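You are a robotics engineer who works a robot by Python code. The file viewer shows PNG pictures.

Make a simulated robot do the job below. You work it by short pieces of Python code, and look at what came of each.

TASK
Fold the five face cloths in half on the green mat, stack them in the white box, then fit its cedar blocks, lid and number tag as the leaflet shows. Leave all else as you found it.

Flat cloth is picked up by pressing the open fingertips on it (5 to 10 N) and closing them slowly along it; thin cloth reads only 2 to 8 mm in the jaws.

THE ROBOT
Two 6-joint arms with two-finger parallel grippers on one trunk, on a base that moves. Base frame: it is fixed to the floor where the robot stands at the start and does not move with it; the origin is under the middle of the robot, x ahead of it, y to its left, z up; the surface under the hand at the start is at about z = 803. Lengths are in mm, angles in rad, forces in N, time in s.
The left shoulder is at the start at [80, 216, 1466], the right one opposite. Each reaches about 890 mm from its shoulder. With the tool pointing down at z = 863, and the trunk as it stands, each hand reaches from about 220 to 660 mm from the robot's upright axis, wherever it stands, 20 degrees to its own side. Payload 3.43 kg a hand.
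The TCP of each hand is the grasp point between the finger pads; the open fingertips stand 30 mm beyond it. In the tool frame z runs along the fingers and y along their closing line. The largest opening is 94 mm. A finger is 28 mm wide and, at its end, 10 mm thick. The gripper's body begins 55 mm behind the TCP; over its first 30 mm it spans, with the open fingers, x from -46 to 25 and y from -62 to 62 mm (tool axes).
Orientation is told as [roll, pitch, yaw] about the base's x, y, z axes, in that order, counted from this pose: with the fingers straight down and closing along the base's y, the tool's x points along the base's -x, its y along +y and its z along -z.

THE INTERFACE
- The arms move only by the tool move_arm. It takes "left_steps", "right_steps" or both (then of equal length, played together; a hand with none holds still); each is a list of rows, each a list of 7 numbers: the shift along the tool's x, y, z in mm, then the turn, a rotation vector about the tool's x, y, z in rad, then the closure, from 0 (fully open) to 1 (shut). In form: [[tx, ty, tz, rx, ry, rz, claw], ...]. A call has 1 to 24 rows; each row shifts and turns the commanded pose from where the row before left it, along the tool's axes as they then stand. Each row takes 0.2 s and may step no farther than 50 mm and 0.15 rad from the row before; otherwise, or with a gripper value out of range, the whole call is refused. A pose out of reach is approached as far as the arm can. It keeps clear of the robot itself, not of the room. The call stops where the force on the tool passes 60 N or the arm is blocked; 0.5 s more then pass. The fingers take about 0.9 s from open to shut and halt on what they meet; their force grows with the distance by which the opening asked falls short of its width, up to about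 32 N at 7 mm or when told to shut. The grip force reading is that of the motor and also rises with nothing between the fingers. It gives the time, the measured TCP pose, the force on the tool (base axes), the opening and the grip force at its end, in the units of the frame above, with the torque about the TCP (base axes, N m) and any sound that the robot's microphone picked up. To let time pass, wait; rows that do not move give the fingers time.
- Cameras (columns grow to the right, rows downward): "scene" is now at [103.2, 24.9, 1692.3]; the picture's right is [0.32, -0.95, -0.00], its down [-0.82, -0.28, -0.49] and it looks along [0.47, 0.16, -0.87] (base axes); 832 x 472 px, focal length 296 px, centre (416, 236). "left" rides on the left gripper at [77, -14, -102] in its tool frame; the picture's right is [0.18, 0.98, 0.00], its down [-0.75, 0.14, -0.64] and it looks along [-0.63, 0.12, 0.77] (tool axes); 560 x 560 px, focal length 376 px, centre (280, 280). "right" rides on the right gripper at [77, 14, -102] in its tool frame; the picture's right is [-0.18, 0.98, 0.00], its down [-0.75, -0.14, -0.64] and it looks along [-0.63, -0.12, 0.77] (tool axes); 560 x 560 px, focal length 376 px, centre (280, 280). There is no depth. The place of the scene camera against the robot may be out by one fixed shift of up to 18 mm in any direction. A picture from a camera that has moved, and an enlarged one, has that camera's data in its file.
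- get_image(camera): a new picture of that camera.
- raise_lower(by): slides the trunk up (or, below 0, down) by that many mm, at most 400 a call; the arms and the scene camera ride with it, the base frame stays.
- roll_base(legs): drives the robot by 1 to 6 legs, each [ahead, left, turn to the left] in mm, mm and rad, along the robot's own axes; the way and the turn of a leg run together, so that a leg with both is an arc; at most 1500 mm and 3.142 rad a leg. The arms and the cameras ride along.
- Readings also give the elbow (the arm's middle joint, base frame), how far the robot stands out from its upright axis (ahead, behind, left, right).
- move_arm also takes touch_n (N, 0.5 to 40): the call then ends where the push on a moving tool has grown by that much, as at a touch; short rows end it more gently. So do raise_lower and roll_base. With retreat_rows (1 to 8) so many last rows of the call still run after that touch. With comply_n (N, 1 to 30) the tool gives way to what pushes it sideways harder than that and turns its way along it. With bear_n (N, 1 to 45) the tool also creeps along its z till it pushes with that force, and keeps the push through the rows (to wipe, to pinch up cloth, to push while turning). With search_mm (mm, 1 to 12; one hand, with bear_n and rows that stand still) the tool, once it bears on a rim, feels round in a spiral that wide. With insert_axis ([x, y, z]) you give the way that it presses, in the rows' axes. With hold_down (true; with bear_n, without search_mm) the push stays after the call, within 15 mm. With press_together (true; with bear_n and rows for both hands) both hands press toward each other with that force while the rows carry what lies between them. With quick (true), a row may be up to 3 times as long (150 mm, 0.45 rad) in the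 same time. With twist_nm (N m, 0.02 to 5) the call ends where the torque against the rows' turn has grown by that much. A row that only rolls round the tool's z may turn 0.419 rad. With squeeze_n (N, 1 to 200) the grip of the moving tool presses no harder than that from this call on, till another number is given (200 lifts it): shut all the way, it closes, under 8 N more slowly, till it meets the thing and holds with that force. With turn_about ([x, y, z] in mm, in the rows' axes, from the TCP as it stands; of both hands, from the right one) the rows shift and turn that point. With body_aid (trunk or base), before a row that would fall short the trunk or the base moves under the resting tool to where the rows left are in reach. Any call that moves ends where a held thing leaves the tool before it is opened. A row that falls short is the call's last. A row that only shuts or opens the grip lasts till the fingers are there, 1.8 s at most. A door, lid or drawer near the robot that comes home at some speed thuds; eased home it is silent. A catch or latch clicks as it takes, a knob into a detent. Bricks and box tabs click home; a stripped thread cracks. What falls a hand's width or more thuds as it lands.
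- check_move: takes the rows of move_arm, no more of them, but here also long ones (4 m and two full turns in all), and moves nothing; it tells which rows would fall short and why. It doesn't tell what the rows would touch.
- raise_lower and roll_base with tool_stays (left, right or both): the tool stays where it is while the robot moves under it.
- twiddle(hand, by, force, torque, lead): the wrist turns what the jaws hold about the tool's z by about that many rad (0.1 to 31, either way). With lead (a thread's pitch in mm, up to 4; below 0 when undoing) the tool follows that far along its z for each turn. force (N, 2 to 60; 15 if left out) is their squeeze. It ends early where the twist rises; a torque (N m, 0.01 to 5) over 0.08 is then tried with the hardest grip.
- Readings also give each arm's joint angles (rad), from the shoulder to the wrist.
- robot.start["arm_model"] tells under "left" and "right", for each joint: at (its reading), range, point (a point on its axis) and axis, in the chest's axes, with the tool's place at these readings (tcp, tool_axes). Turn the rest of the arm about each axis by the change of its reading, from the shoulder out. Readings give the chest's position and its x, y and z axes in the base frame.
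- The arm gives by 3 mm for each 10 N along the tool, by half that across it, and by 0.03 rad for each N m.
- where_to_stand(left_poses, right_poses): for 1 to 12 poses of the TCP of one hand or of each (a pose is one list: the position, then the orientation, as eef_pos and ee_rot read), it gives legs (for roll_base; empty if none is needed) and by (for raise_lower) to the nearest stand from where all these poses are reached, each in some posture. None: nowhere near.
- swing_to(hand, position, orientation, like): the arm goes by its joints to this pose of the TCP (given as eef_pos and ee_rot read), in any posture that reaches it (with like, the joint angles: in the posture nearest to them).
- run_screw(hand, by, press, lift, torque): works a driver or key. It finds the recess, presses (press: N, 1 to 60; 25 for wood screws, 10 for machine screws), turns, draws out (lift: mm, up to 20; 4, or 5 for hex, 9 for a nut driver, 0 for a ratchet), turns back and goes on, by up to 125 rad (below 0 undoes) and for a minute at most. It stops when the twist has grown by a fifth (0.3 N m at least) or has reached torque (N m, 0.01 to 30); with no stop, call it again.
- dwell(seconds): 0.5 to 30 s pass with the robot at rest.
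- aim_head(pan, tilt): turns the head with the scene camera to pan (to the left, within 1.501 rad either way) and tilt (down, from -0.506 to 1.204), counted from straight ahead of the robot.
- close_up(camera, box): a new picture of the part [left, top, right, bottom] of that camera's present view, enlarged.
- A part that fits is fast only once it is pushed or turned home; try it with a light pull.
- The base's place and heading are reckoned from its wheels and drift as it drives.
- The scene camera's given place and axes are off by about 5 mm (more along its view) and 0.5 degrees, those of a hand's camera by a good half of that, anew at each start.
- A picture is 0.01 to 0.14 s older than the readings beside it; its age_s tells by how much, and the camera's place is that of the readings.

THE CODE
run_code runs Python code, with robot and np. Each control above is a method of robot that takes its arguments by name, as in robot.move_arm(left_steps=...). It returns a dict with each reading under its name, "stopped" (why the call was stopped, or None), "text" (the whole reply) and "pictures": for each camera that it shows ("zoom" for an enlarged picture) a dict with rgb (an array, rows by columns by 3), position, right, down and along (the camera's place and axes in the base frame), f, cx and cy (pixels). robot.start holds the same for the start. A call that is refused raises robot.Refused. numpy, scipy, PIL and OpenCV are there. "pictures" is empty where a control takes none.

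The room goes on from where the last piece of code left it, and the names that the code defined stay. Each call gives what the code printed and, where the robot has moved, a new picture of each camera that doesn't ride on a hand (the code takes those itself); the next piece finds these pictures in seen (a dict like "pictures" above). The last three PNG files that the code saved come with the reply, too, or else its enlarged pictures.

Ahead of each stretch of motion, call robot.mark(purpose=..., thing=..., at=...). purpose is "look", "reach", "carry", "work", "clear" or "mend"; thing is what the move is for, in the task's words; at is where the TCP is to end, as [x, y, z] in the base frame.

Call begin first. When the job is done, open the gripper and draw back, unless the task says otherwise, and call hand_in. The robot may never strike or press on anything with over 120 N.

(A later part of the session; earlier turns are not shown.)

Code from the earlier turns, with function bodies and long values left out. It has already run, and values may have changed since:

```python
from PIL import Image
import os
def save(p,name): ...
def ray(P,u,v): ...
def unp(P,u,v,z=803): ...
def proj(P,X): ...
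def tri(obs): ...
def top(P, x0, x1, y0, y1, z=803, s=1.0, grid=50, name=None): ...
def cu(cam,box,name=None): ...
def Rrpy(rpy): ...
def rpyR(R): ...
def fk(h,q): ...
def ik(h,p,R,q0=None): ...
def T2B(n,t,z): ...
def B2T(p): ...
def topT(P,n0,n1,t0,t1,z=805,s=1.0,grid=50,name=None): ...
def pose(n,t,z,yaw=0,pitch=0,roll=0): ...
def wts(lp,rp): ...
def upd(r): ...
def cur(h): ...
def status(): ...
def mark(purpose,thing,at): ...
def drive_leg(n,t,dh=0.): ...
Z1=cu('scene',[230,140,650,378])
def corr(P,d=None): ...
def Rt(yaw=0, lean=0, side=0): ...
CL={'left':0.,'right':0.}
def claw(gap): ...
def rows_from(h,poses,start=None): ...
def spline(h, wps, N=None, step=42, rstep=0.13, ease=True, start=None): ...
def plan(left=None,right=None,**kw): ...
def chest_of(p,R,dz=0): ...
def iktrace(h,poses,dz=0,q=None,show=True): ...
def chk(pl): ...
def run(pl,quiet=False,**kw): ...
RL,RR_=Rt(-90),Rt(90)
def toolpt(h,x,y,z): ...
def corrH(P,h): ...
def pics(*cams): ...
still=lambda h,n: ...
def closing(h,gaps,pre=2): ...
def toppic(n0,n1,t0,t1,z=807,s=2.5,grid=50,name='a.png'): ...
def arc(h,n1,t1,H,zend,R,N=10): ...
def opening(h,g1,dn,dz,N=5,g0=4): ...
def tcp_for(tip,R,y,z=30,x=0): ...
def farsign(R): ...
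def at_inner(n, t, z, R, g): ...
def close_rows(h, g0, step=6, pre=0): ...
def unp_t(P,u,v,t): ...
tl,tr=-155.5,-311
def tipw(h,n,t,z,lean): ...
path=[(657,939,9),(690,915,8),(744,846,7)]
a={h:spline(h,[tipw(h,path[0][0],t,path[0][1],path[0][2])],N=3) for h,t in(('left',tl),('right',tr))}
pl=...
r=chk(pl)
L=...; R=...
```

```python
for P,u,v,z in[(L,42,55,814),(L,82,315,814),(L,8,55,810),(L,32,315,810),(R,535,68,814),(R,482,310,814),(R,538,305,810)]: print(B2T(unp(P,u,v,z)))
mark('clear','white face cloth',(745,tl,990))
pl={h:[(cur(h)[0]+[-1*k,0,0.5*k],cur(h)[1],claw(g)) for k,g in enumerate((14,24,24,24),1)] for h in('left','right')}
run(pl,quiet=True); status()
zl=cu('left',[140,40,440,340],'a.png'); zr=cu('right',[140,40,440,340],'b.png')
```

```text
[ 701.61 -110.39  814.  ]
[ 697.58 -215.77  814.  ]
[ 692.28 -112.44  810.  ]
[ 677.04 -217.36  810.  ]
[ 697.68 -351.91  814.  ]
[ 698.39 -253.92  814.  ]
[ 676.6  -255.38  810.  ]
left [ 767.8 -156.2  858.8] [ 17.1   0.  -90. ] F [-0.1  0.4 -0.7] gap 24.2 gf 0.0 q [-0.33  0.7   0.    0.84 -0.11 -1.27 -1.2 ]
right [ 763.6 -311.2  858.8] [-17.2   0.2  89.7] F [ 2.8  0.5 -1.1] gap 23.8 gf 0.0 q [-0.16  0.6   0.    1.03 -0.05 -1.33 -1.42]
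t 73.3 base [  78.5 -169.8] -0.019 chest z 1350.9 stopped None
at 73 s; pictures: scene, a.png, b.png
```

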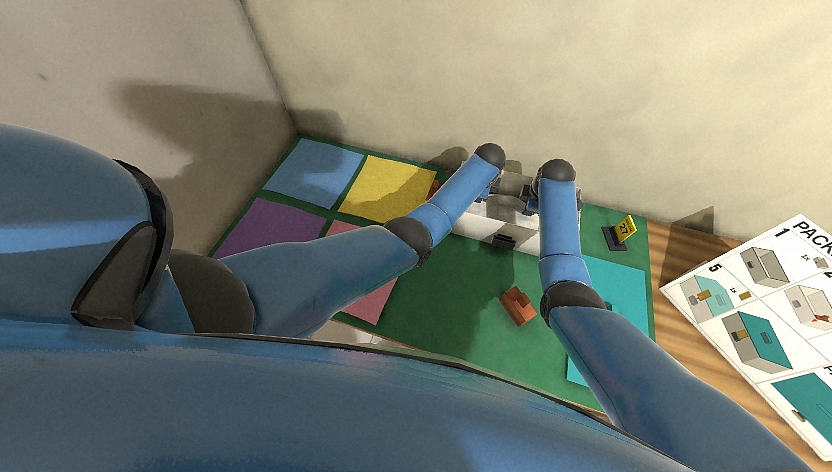

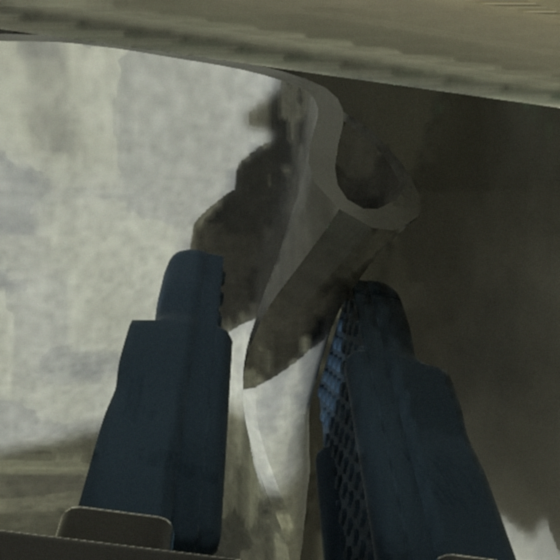

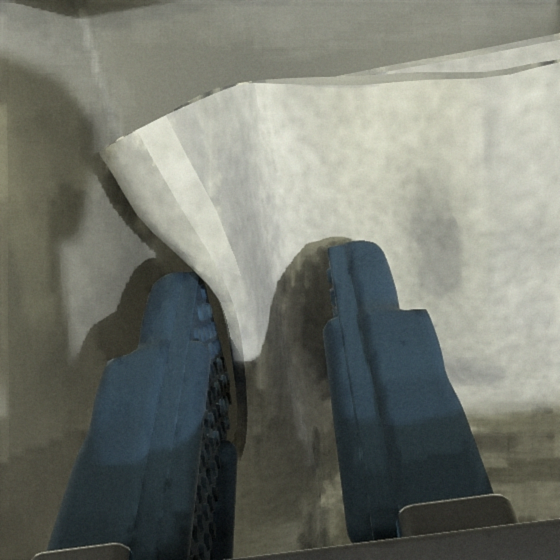

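```python
pl=plan(left=[tipw('left',777,tl,865,14),tipw('left',735,tl,965,10)],right=[tipw('right',773,tr,865,14),tipw('right',735,tr,965,10)],step=25)
r=chk(pl)
if 'every row' in r['text']:
    run(pl,quiet=True); status(); L,R=pics('left','right'); cu('scene',[440,150,590,250],'a.png')
```

```text
every row is in reach
left [ 730.2 -155.   994.2] [ 10.    0.  -90.1] F [ 1.2  1.3 -0.2] gap 24.2 gf 0.1 q [-0.34  0.7   0.    1.29 -0.06 -1.83 -1.24]
right [ 730.2 -311.5  994.5] [-9.9 -0.4 90.1] F [ 3.2  1.6 -0.5] gap 23.8 gf 0.1 q [-0.16  0.64  0.    1.4  -0.02 -1.88 -1.44]
t 75.2 base [  78.5 -169.8] -0.019 chest z 1350.9 stopped None
at 75 s; pictures: scene, left.png, right.png, a.png
```

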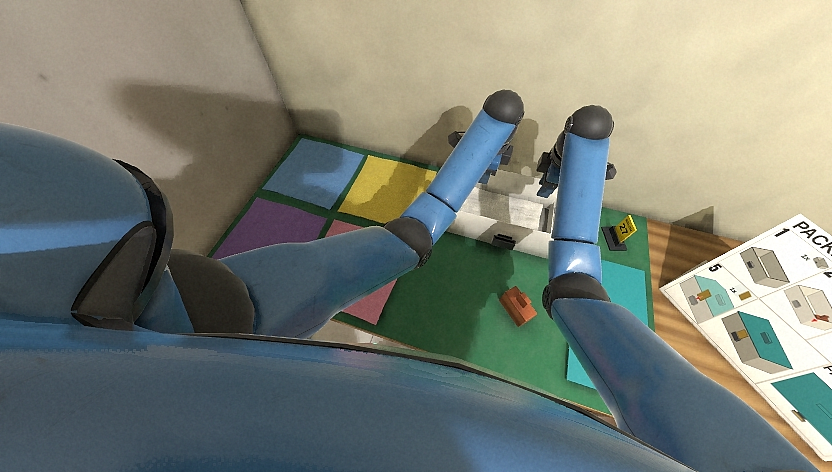

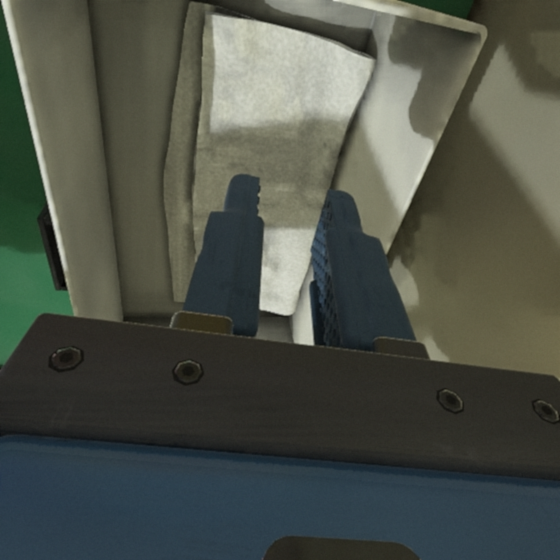

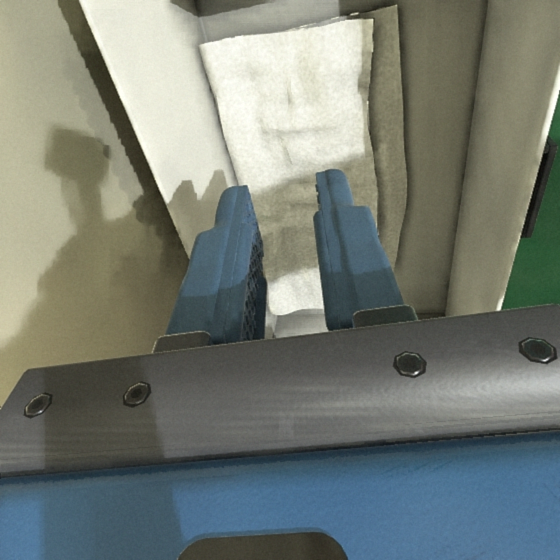

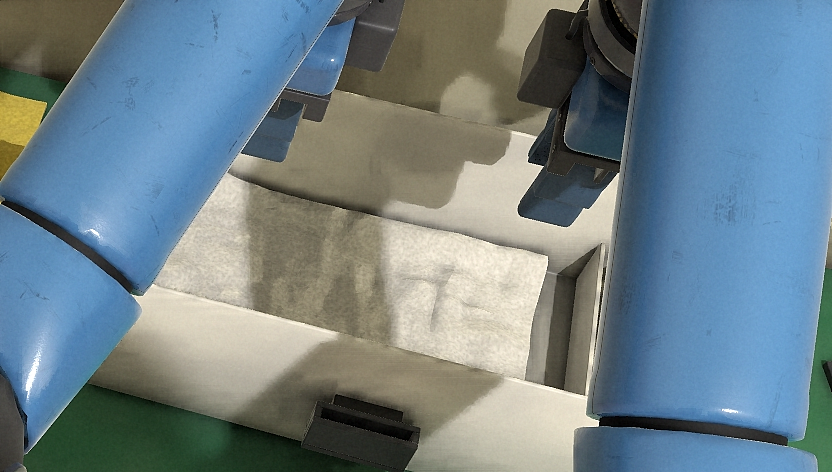

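```python
a=topT(L,620,830,-400,-70,z=812,s=2.5,grid=25); b=topT(R,620,830,-400,-70,z=812,s=2.5,grid=25)
Image.fromarray(np.vstack([a,b])).save('a.png')
```

```text
at 75 s; pictures: a.png
```

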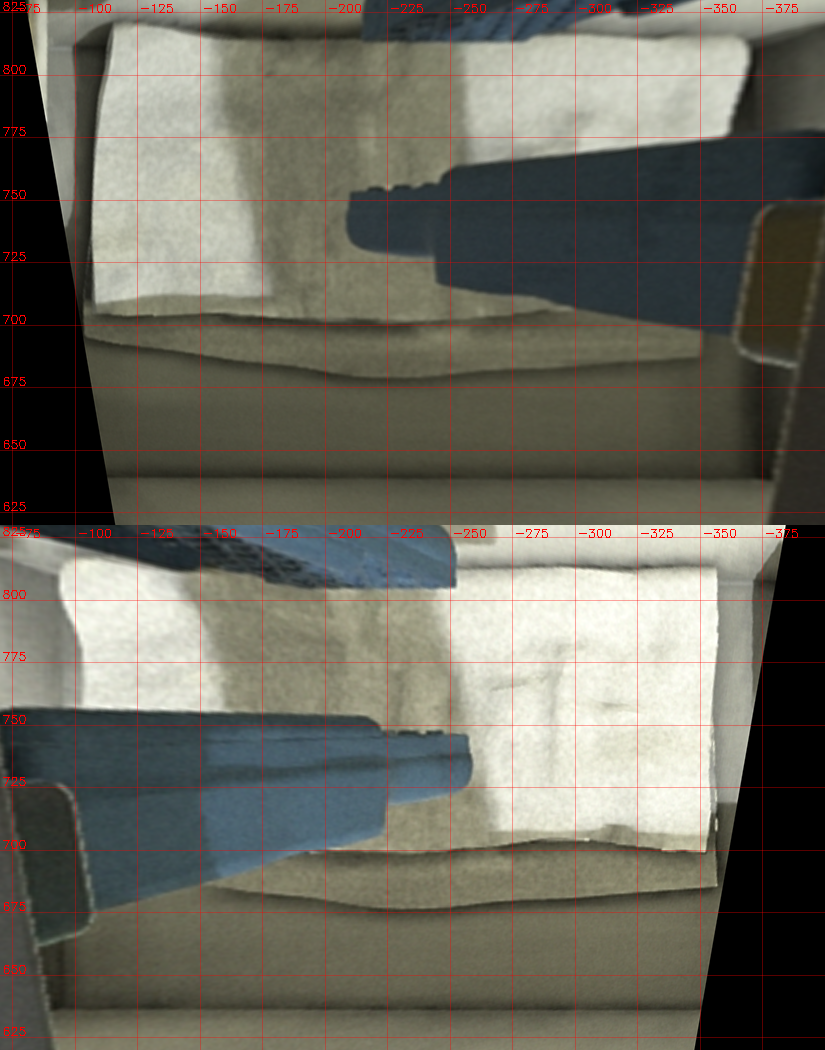

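```python
fs=sorted(f for f in os.listdir('.') if 'scene' in f); print(fs[:30])
im=Image.open(fs[8]); print(im.info)
```

```text
[]
Traceback (most recent call last):
  File "code55", line 3, in <module>
    im=Image.open(fs[8]); print(im.info)
                  ~~^^^
IndexError: list index out of range
at 75 s; pictures: none, as the robot has not moved
```

```python
topT(corr(Z1),280,880,-50,570,z=807,s=1.6,grid=50,name='a.png')
Z=toppic(280,880,-50,570,s=1.6,name='b.png')
```

```text
at 75 s; pictures: a.png, b.png
```

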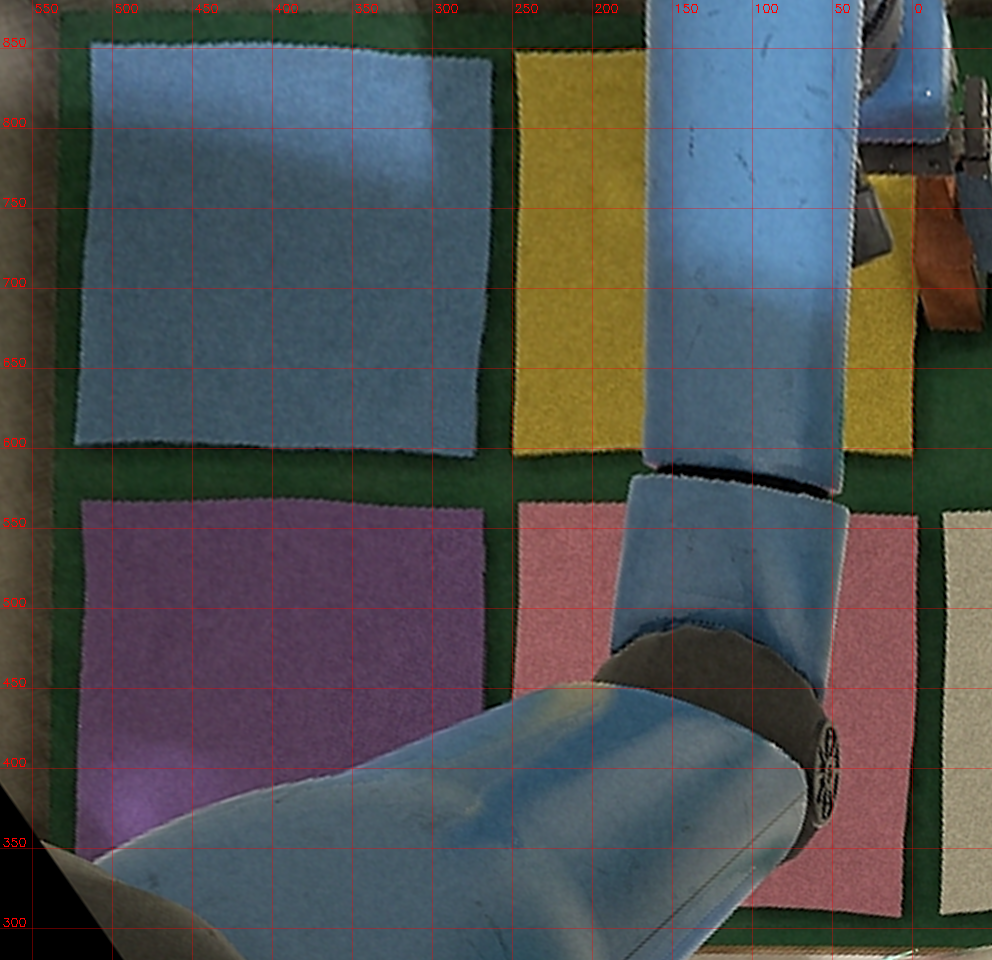

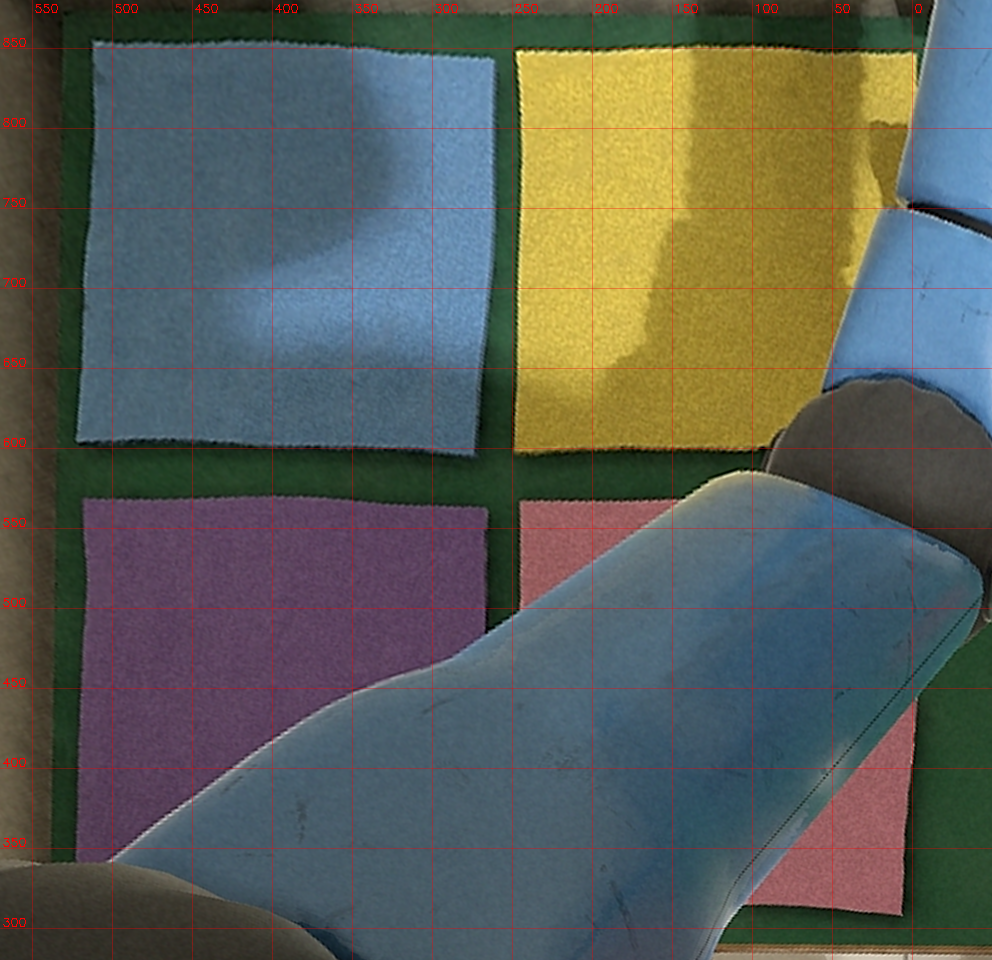

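```python
G=66
pl=plan(left=[((600,40,975),Rt(-90,10),claw(G)),((470,190,900),Rt(-90,3)),((441,205,852),RL)],right=[((600,-120,975),Rt(90,10),claw(G)),((464,30,900),Rt(90,3)),((435,45,852),RR_)],step=45)
r=chk(pl)
iktrace('left',pl['left'][::3]+[((441,205,837),RL),((470,180,955),Rt(-90,12)),((560,-65,955),Rt(-90,12)),((410,-65,850),Rt(-90,25))])
iktrace('right',pl['right'][::3]+[((435,45,837),RR_),((470,20,955),Rt(90,12)),((560,-225,955),Rt(90,12)),((410,-225,850),Rt(90,25))]);
```

```text
left hand would fall short: row 4, 5, 6, 7, 8 (row 4: joint 5 at its end (1 is at the shoulder); short by 11.0 mm and 0.0 rad; another posture of the arm reaches the last pose; with body_aid the robot looks for a place from which the rows are in reach)
right hand would fall short: row 8, 9 (row 8: the arm would meet the other arm; short by 14.0 mm and 0.0 rad; no clear posture reaches the last pose from here; it does with the base 0.0 mm ahead and 100.0 to the left and the trunk moved by 150.0; with body_aid the robot looks for a place from which the rows are in reach)
left [ 717. -133.  994.] err 0.0 [-0.31  0.65  1.4  -0.06 -1.88 -1.27] elbow [ 398.  -36. 1084.] wrist [ 681. -133. 1196.]
left [649. -27. 985.] err 2.8 [-0.13  0.4   1.8  -0.03 -2.01 -1.43] elbow [ 335.   17. 1031.] wrist [ 611.  -27. 1185.]
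left [576.  72. 968.] err 13.6 [ 0.1   0.17  2.05  0.01 -2.01 -1.64] elbow [ 260.   51. 1000.] wrist [ 535.   72. 1161.]
left [497. 168. 923.] err 8.4 [ 0.39  0.02  2.1   0.03 -2.01 -1.93] elbow [203.  59. 989.] wrist [ 474.  165. 1122.]
left [441. 205. 852.] err 0.0 [ 0.55 -0.08  1.98  0.   -1.91 -2.1 ] elbow [171.  48. 987.] wrist [ 441.  205. 1057.]
left [441 205 837] err 0.0 [ 0.55 -0.08  1.94  0.   -1.86 -2.1 ] elbow [169.  47. 987.] wrist [ 441.  205. 1042.]
left [470 180 955] err 6.6 [ 0.5  -0.05  2.28  0.11 -2.01 -1.99] elbow [178.  52. 987.] wrist [ 422.  177. 1151.]
left [560 -65 955] err 0.0 [-0.28  0.15  2.05 -0.07 -2.   -1.31] elbow [251.  17. 999.] wrist [ 517.  -65. 1156.]
left [410 -65 850] err 0.0 [-0.57 -0.45  2.22 -0.24 -1.41 -0.98] elbow [  60.  114. 1009.] wrist [ 323.  -65. 1036.]
right [ 717. -289.  994.] err 0.0 [-0.2   0.62  1.45 -0.03 -1.9  -1.4 ] elbow [ 390. -344. 1077.] wrist [ 682. -291. 1196.]
right [ 648. -184.  985.] err 0.0 [-0.44  0.52  1.6  -0.07 -1.96 -1.19] elbow [ 346. -302. 1054.] wrist [ 612. -184. 1187.]
right [573. -85. 967.] err 0.0 [-0.68  0.47  1.62 -0.1  -1.97 -0.95] elbow [ 310. -266. 1045.] wrist [ 542.  -85. 1170.]
right [491.   8. 923.] err 0.0 [-0.91  0.48  1.46 -0.06 -1.89 -0.7 ] elbow [ 280. -232. 1047.] wrist [ 475.    8. 1127.]
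right [435.  45. 852.] err 0.0 [-1.02  0.47  1.26 -0.   -1.73 -0.58] elbow [ 261. -223. 1044.] wrist [ 435.   45. 1057.]
right [435  45 837] err 0.0 [-1.02  0.47  1.21 -0.   -1.68 -0.58] elbow [ 261. -223. 1044.] wrist [ 435.   45. 1042.]
right [470  20 955] err 0.0 [-1.    0.45  1.6  -0.19 -1.93 -0.67] elbow [ 261. -228. 1042.] wrist [ 427.   20. 1156.]
right [ 560 -225  955] err 0.0 [-0.44  0.22  1.95 -0.09 -1.98 -1.2 ] elbow [ 260. -340. 1006.] wrist [ 517. -225. 1156.]
right [ 410 -225  850] err 0.0 [-0.79 -0.33  2.14 -0.3  -1.49 -0.83] elbow [  94. -444.  996.] wrist [ 323. -225. 1036.]
at 75 s; pictures: scene
```

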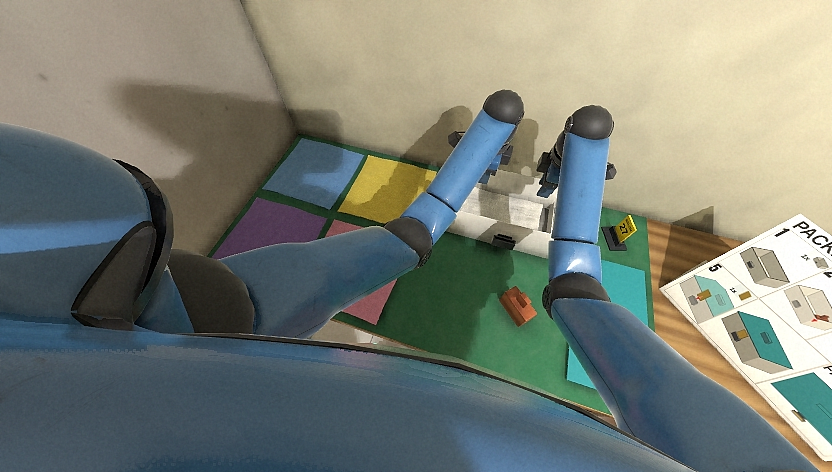

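```python
mark('reach','pink face cloth',(441,205,837))
leg=drive_leg(128,-70); print(leg)
r=upd(robot.roll_base(legs=[leg])); status()
Z=toppic(280,900,-450,570,s=1.25,name='a.png')
```

```text
[48.58240351045891, 100.30545229352802, 0.01911500823462209]
left [779.4 -41.6 993.7] [  9.9   0.  -88.8] F [-1.3  1.6 -0.4] gap 24.2 gf 0.2 q [-0.34  0.7   0.    1.29 -0.06 -1.83 -1.24]
right [ 782.6 -198.   993.9] [-9.8 -0.3 91.3] F [ 2.5  0.9 -0.1] gap 23.8 gf 0.1 q [-0.16  0.64  0.    1.4  -0.02 -1.88 -1.44]
t 77.0 base [128.2 -73.6] -0.0 chest z 1350.8 stopped None
at 77 s; pictures: scene, a.png
```

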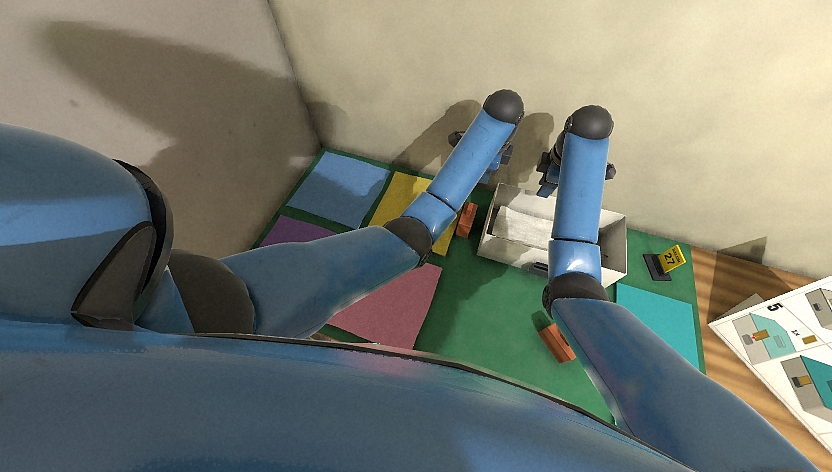

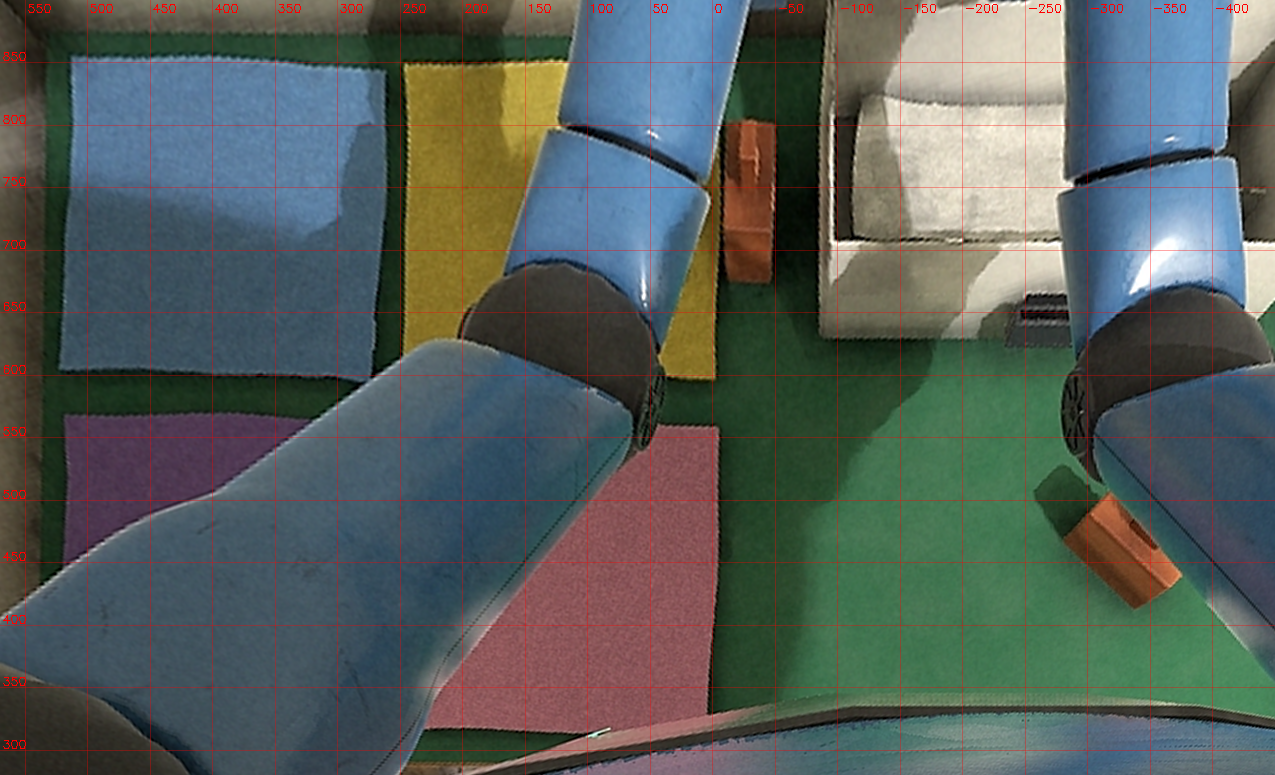

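```python
G=66
mark('reach','yellow face cloth',(722,205,837))
pl=plan(left=[((745,130,975),Rt(-90,8),claw(G)),((722,205,905),RL)],right=[((745,-28,975),Rt(90,8),claw(G)),((722,47,905),RR_)],step=40)
r=chk(pl)
if 'every row' in r['text']:
    run(pl,quiet=True); r=upd(robot.raise_lower(by=-50)); status(); L,R=pics('left','right'); Z=toppic(560,900,-100,300,s=2.5)
```

```text
every row is in reach
left [720.8 204.3 856.3] [  0.2   0.  -90. ] F [0.1 1.9 0.3] gap 66.0 gf 0.1 q [ 0.12  0.49  0.    1.4   0.   -1.88 -1.69]
right [721.4  45.9 855.8] [-0.2  0.3 89.8] F [1.9 1.7 0.1] gap 65.6 gf 0.1 q [-0.58  0.84  0.    0.76 -0.   -1.61 -0.99]
t 81.0 base [125.6 -73.4] -0.001 chest z 1300.6 stopped None
at 81 s; pictures: scene, left.png, right.png, a.png
```

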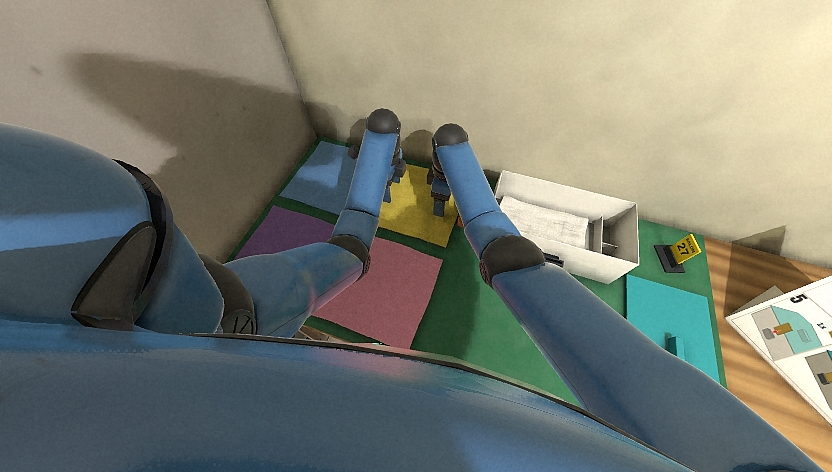

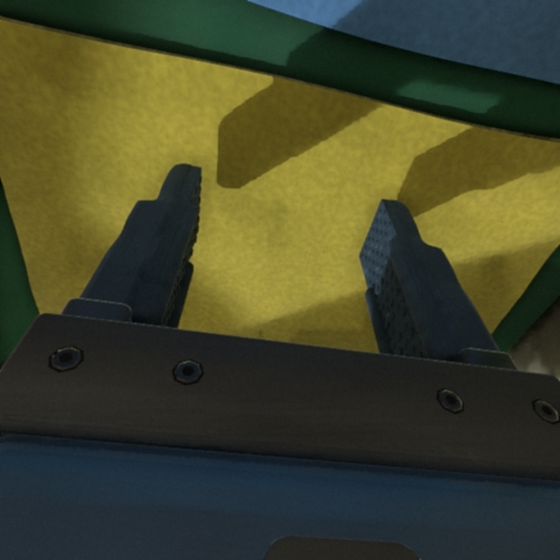

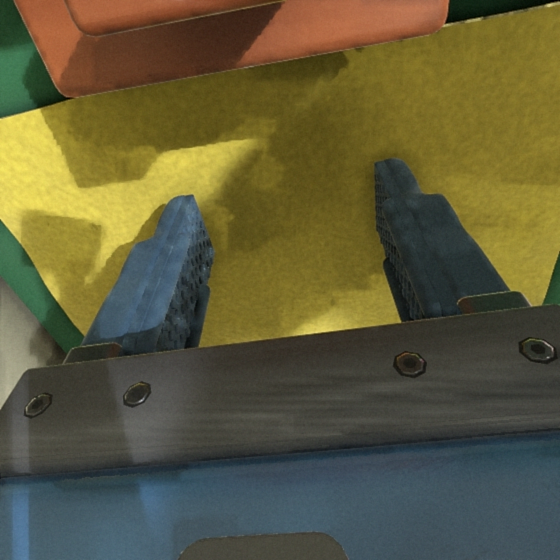

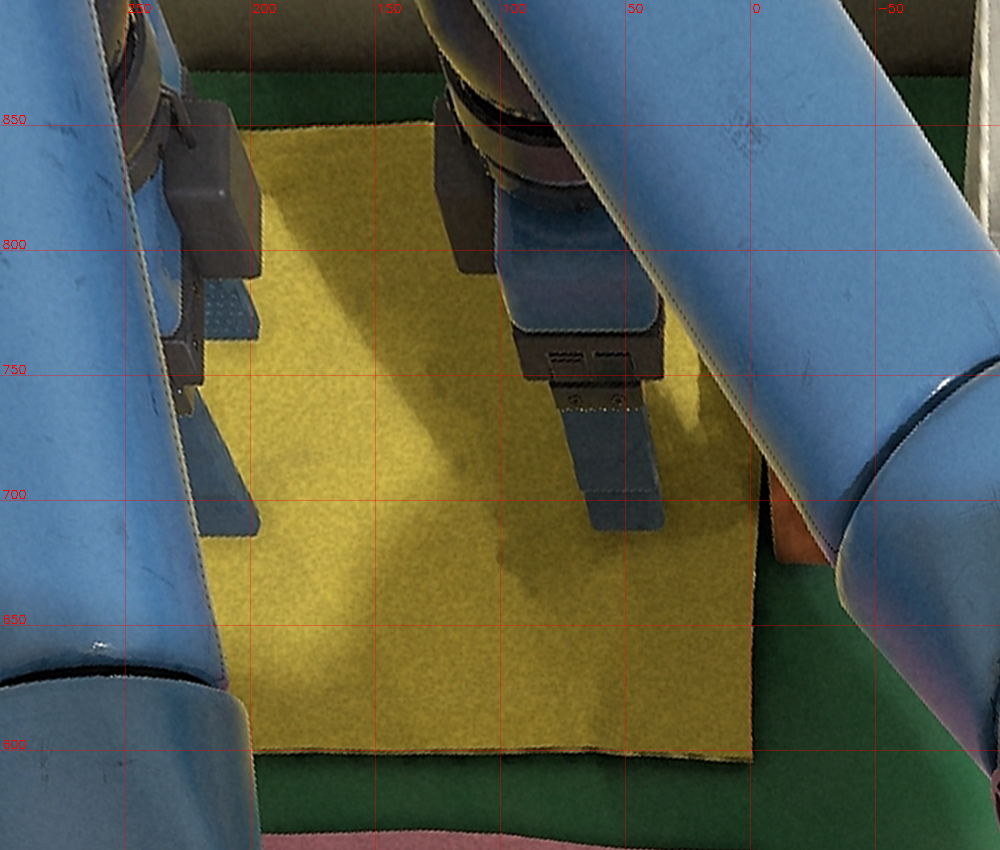

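```python
for P,u,v in[(L,2,182),(L,37,313),(L,558,247),(L,493,335),(R,558,262),(R,545,303),(R,2,219),(R,83,340)]: print(B2T(unp(P,u,v,807)))
```

```text
[599.91 189.32 807.  ]
[596.93 108.32 807.  ]
[857.26 202.15 807.  ]
[860.54 137.68 807.  ]
[595.47 106.63 807.  ]
[594.77 135.26 807.  ]
[852.57  32.7  807.  ]
[859.07 116.29 807.  ]
at 81 s; pictures: none, as the robot has not moved
```

```python
def midpinch(nl,nr,g0=66,F=8):
    tl_,tr_=cur('left')[0][1],cur('right')[0][1]
    Rl,Rr=[Rt(round(np.degrees(rpyR(cur(h)[1])[2])/90)*90) for h in('left','right')]
    run(plan(left=[((nl,tl_,838),Rl)],right=[((nr,tr_,838),Rr)],step=14),quiet=True)
    gs=list(np.arange(g0-7,5,-7))+[0,0]
    r=upd(robot.move_arm(left_steps=closing('left',gs,5),right_steps=closing('right',gs,5),bear_n=F)); CL.update(left=1.,right=1.); status()
midpinch(724,722)
zl=cu('left',[130,40,450,360],'a.png'); zr=cu('right',[120,40,440,360],'b.png')
```

```text
left [722.2 204.  838. ] [ -0.3   0.1 -90. ] F [-7.3  1.2  8.1] gap 6.4 gf 21.4 q [ 0.12  0.5   0.    1.32 -0.   -1.83 -1.69]
right [722.1  47.7 837.1] [-0.3 -0.9 90.2] F [3.6 3.9 7.4] gap 6.6 gf 16.1 q [-0.57  0.86  0.    0.67  0.01 -1.52 -1.  ]
t 90.5 base [125.6 -73.4] -0.001 chest z 1300.7 stopped None
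at 91 s; pictures: scene, a.png, b.png
```

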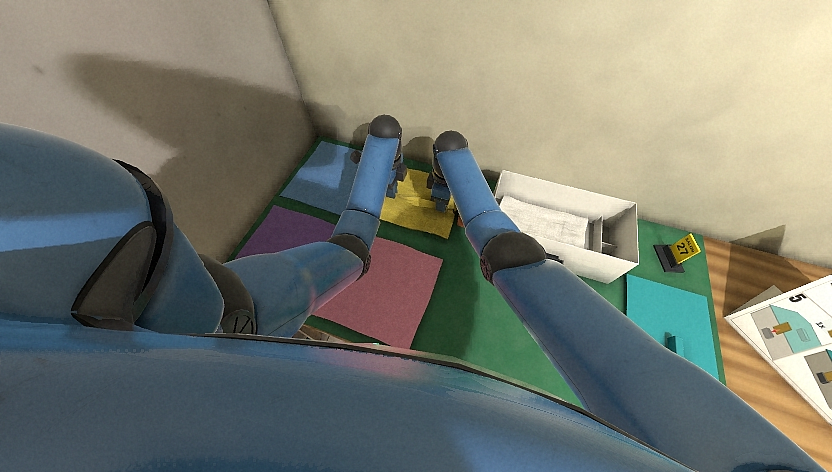

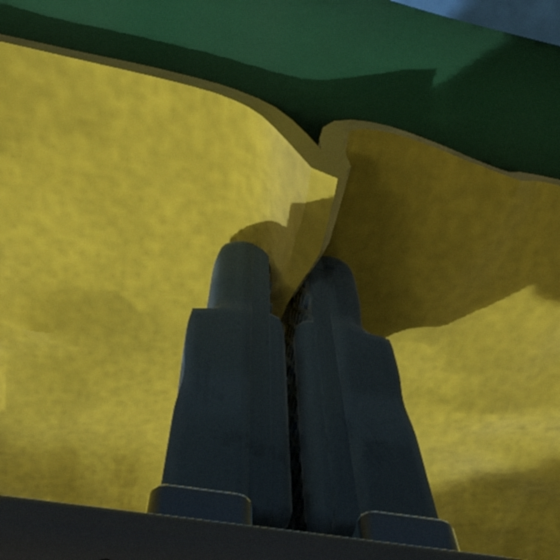

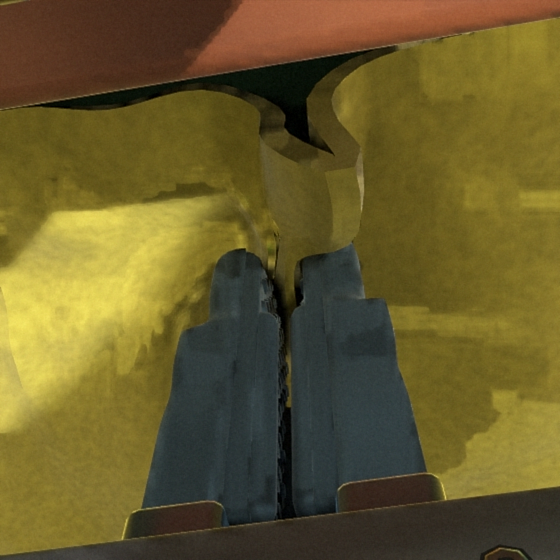

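```python
L,R=pics('left','right'); Z=toppic(560,900,-100,300,s=2.5)
```

```text
at 91 s; pictures: left.png, right.png, a.png
```

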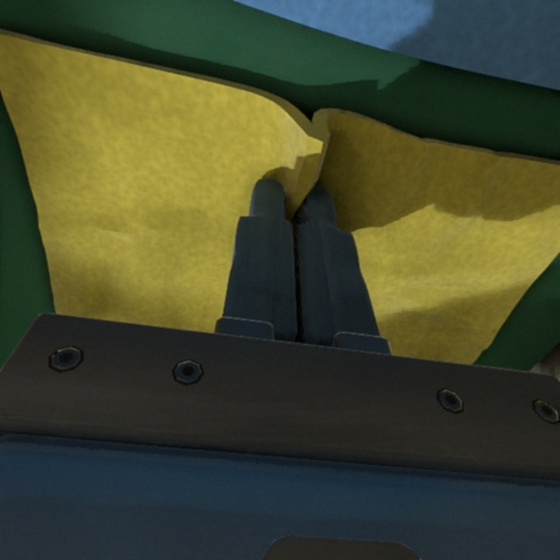

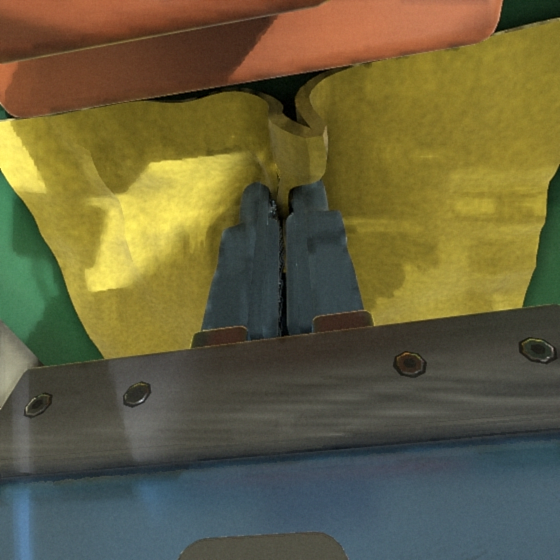

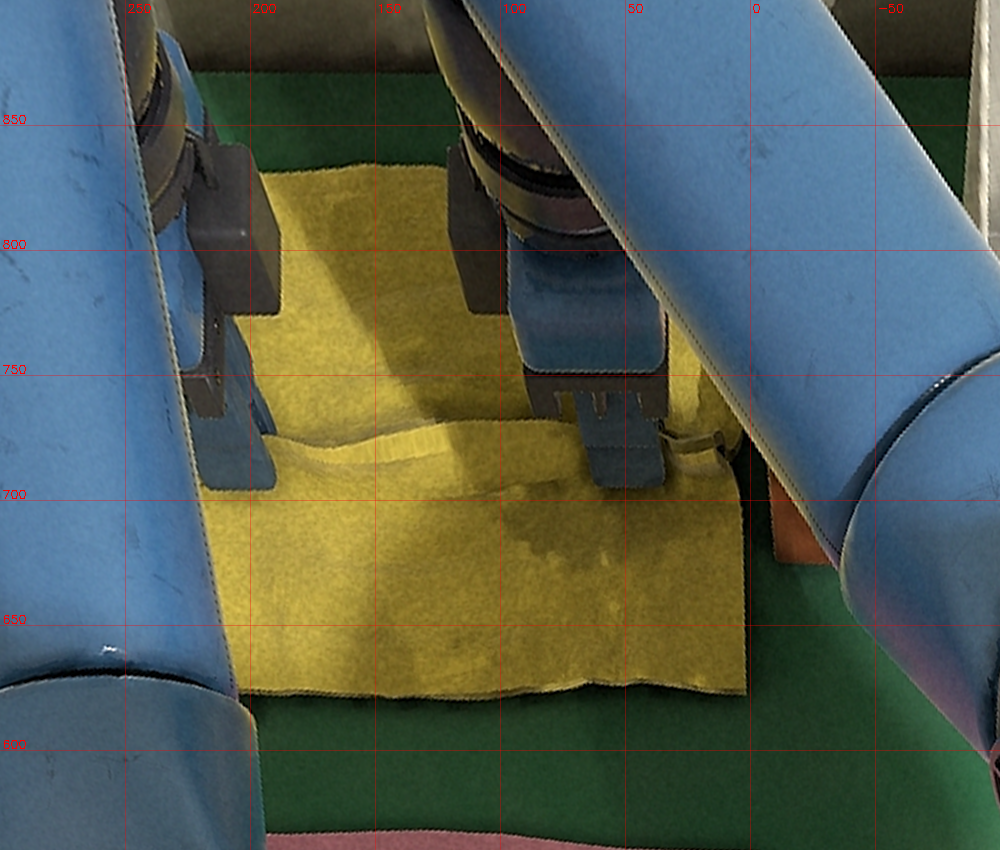

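```python
YAW={'left':-90,'right':90}
def tipw(h,n,t,z,lean):
    R=Rt(YAW[h],lean); return (tcp_for((n,t,z),R,0),R)
def both(path,ts,**kw):
    # path: (n,z,lean[,dt]) for the fingertips; ts: t of left, right
    return plan(**{h:[tipw(h,w[0],t+(w[3] if len(w)>3 else 0),w[1],w[2]) for w in path] for h,t in zip(('left','right'),ts)},**kw)
def go(pl,**kw):
    n=len(next(iter(pl.values())))
    if n<=24:
        r=robot.check_move(**{h+'_steps':rows_from(h,o) for h,o in pl.items()})
        if 'every row' not in r['text']: print(r['text']); raise RuntimeError('not in reach')
    return run(pl,quiet=True,**kw)
ts=(208,52)
mark('work','yellow face cloth',(640,208,845))
go(both([(730,870,4),(790,932,15)],ts,step=22,rstep=.06)); status()
zl=cu('left',[130,0,450,320],'a.png'); zr=cu('right',[120,0,440,320],'b.png')
```

```text
left [784.3 209.2 957.7] [ 15.3  -0.2 -90. ] F [-1.2  1.7  0.5] gap 4.4 gf 31.7 q [ 0.13  0.6   0.    1.51  0.04 -1.85 -1.68]
right [783.1  52.  955.1] [-14.4   0.6  89.9] F [ 1.1  0.5 -0.7] gap 6.2 gf 14.5 q [-0.58  0.92  0.    0.91 -0.15 -1.62 -1.01]
t 92.7 base [125.6 -73.4] -0.001 chest z 1300.6 stopped None
at 94 s; pictures: scene, a.png, b.png
```

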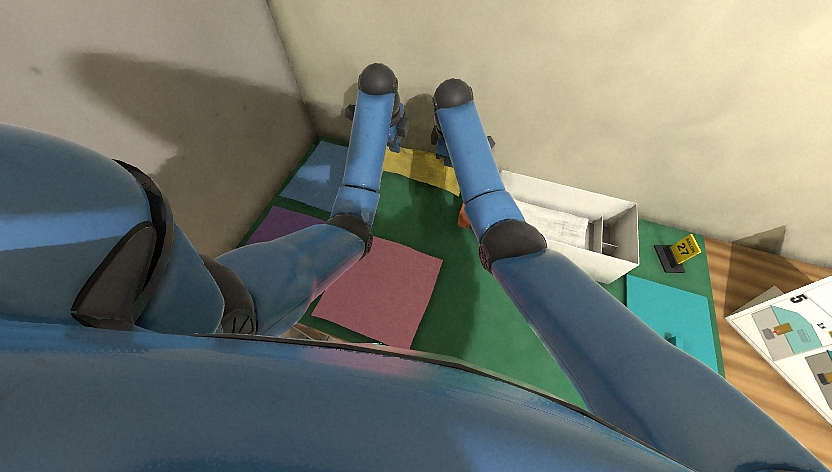

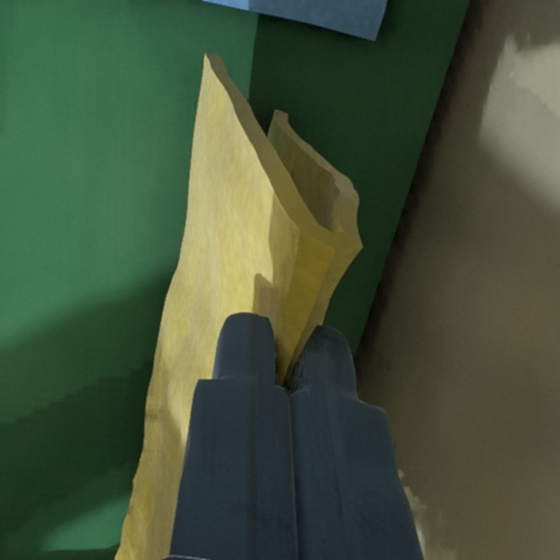

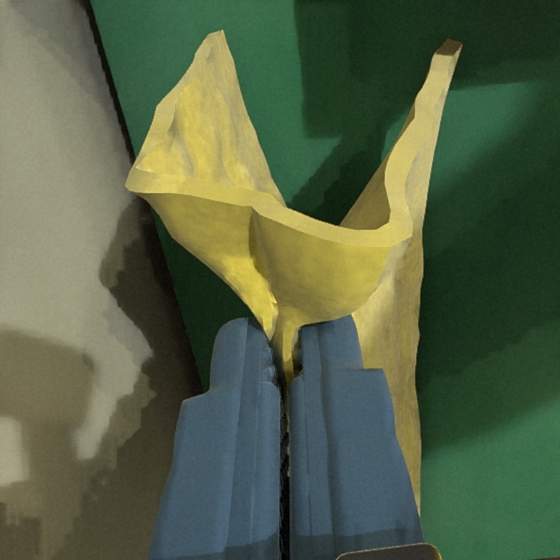

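```python
go(both([(765,908,15),(715,872,18),(660,832,22)],ts,step=16,rstep=.06)); status()
L,R=pics('left','right'); Z=toppic(560,900,-100,300,s=2.5)
```

```text
left [648.5 207.9 860.4] [ 21.7   0.  -90.1] F [1.4 0.6 1.1] gap 4.4 gf 32.1 q [ 0.18  0.09  0.    1.94  0.07 -1.66 -1.73]
right [649.5  50.9 858.9] [-22.2  -0.1  90.2] F [ 2.8  1.5 -1.6] gap 6.2 gf 14.9 q [-0.75  0.43  0.    1.46 -0.26 -1.59 -0.87]
t 98.9 base [125.6 -73.4] -0.001 chest z 1300.6 stopped None
at 99 s; pictures: scene, left.png, right.png, a.png
```

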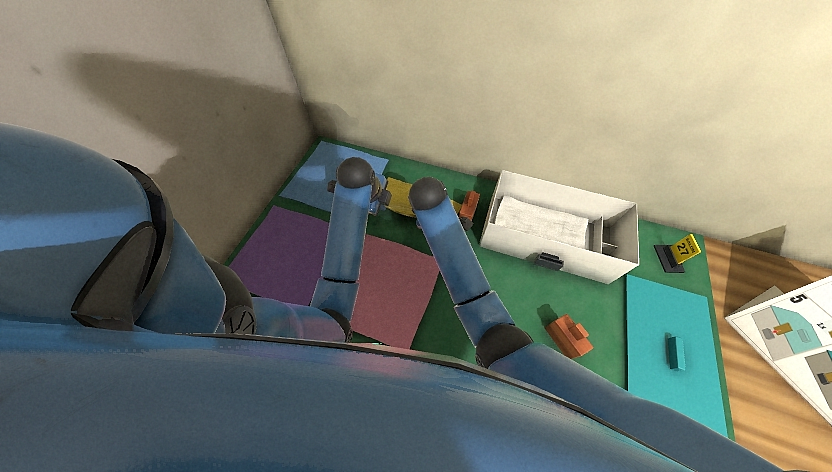

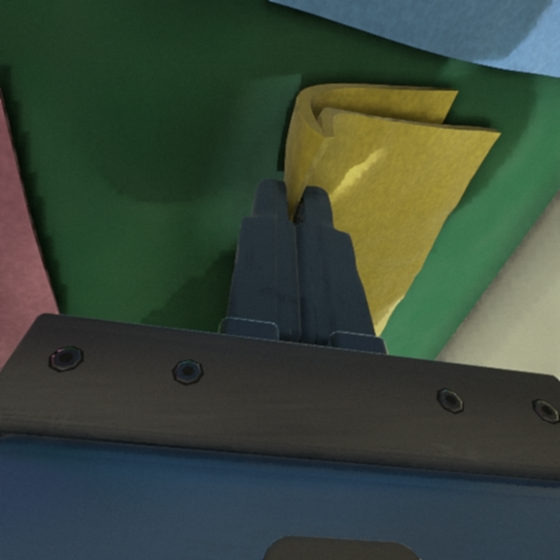

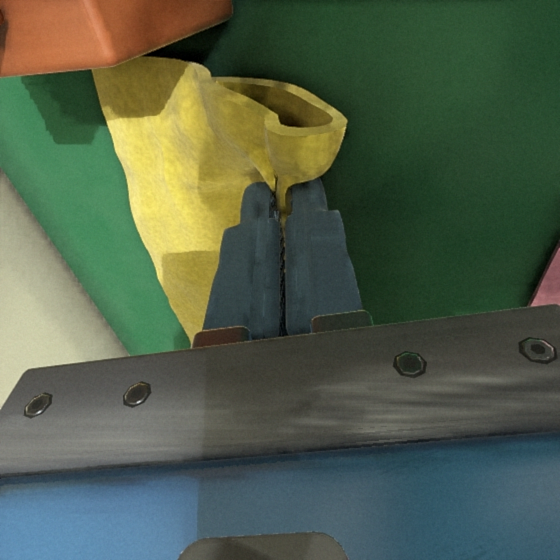

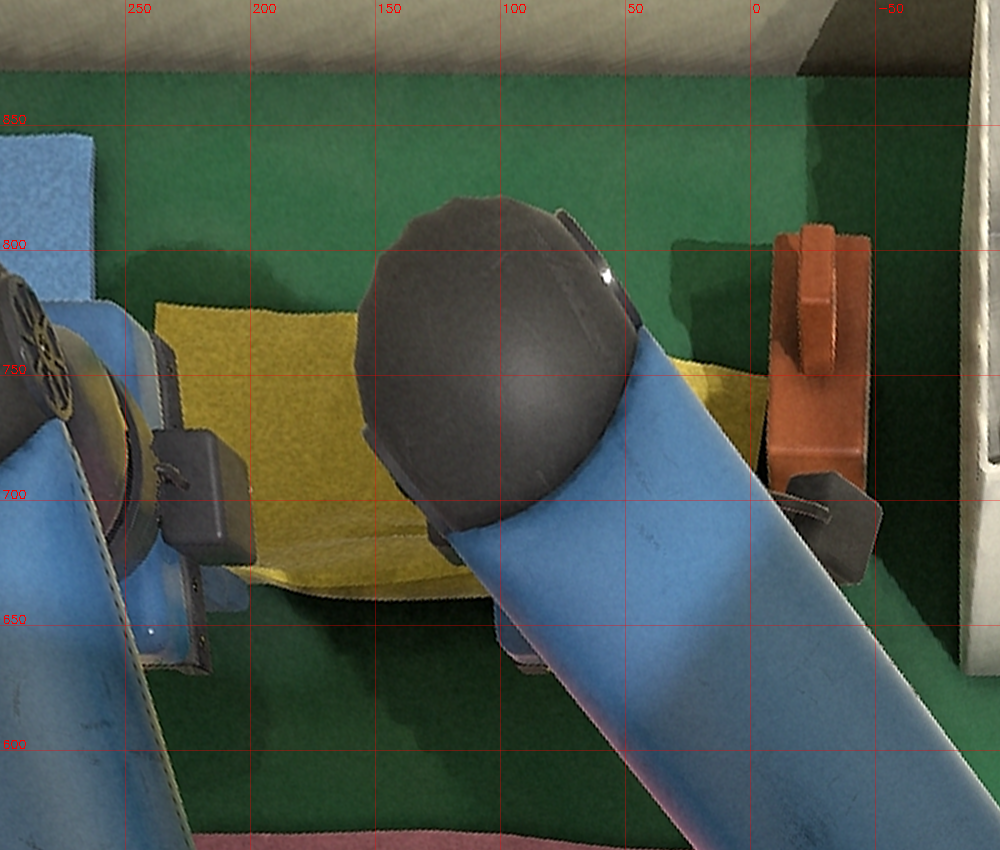

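```python
go(both([(636,819,26)],ts,N=4))
zr=cu('right',[60,20,380,340],'b.png')
mark('clear','yellow face cloth',(590,208,900))
pl={h:[(cur(h)[0]+np.array(d),cur(h)[1],claw(g)) for d,g in (((0,0,1),14),((-3,0,3),28),((-8,0,6),34),((-18,0,14),34),((-34,0,32),40),((-46,0,55),50))] for h in('left','right')}
go(pl); status()
L,R=pics('left','right')
a=topT(L,580,820,-30,290,z=811,s=2.2,grid=25); b=topT(R,580,820,-30,290,z=811,s=2.2,grid=25)
```

```text
left [577.2 207.5 900.4] [ 26.2  -0.1 -90.1] F [-0.   2.9  1.3] gap 49.9 gf 0.0 q [ 0.23 -0.09  0.    2.26  0.1  -1.72 -1.76]
right [576.6  52.5 900.6] [-25.8   0.1  90. ] F [ 1.2  1.2 -1.4] gap 49.7 gf 0.1 q [-0.88  0.3   0.    1.76 -0.35 -1.76 -0.81]
t 102.2 base [125.6 -73.4] -0.001 chest z 1300.6 stopped None
at 102 s; pictures: scene, b.png, left.png, right.png
```

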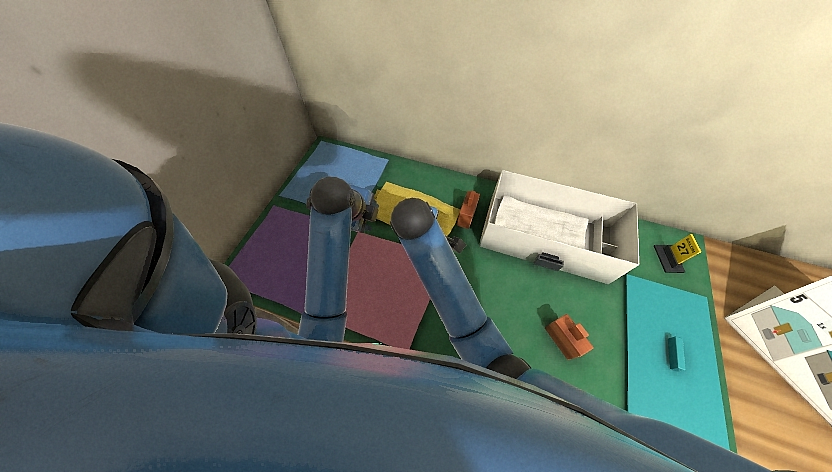

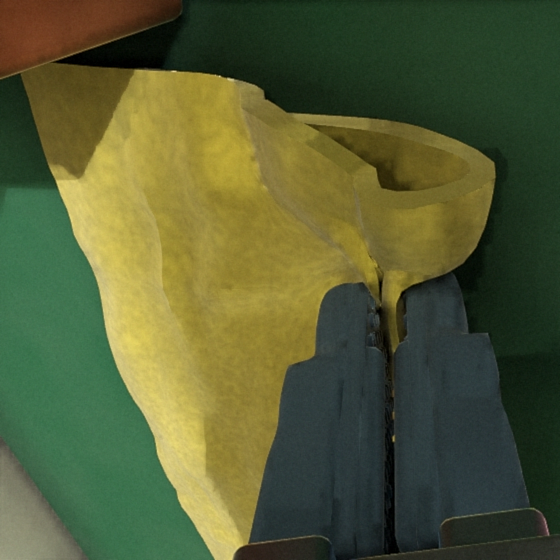

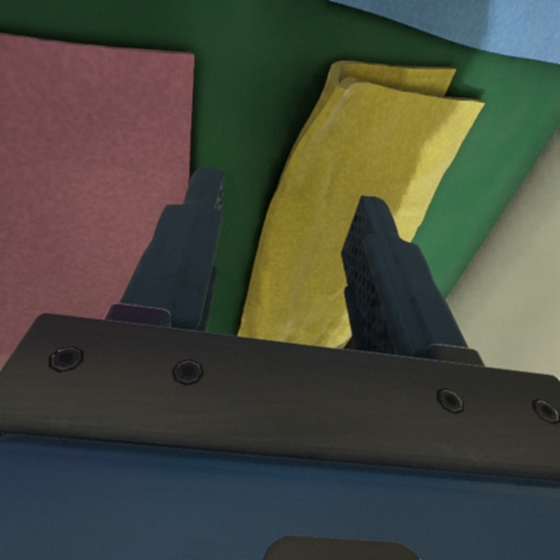

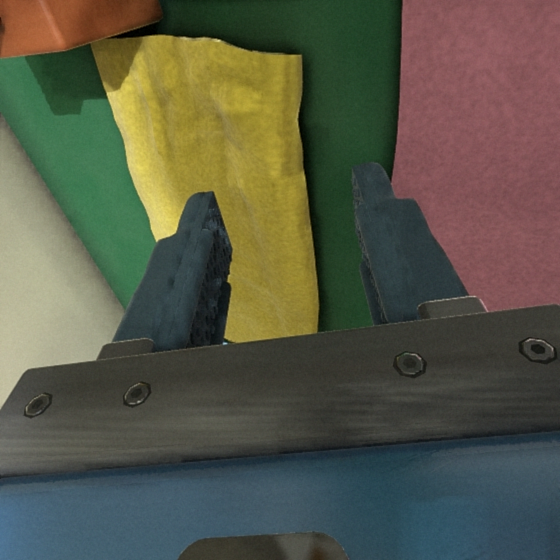

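```python
Image.fromarray(np.vstack([a,b])).save('a.png')
cu('left',[280,30,500,200],'b.png'); cu('right',[70,0,330,200],'c.png');
```

```text
at 102 s; pictures: a.png, b.png, c.png
```

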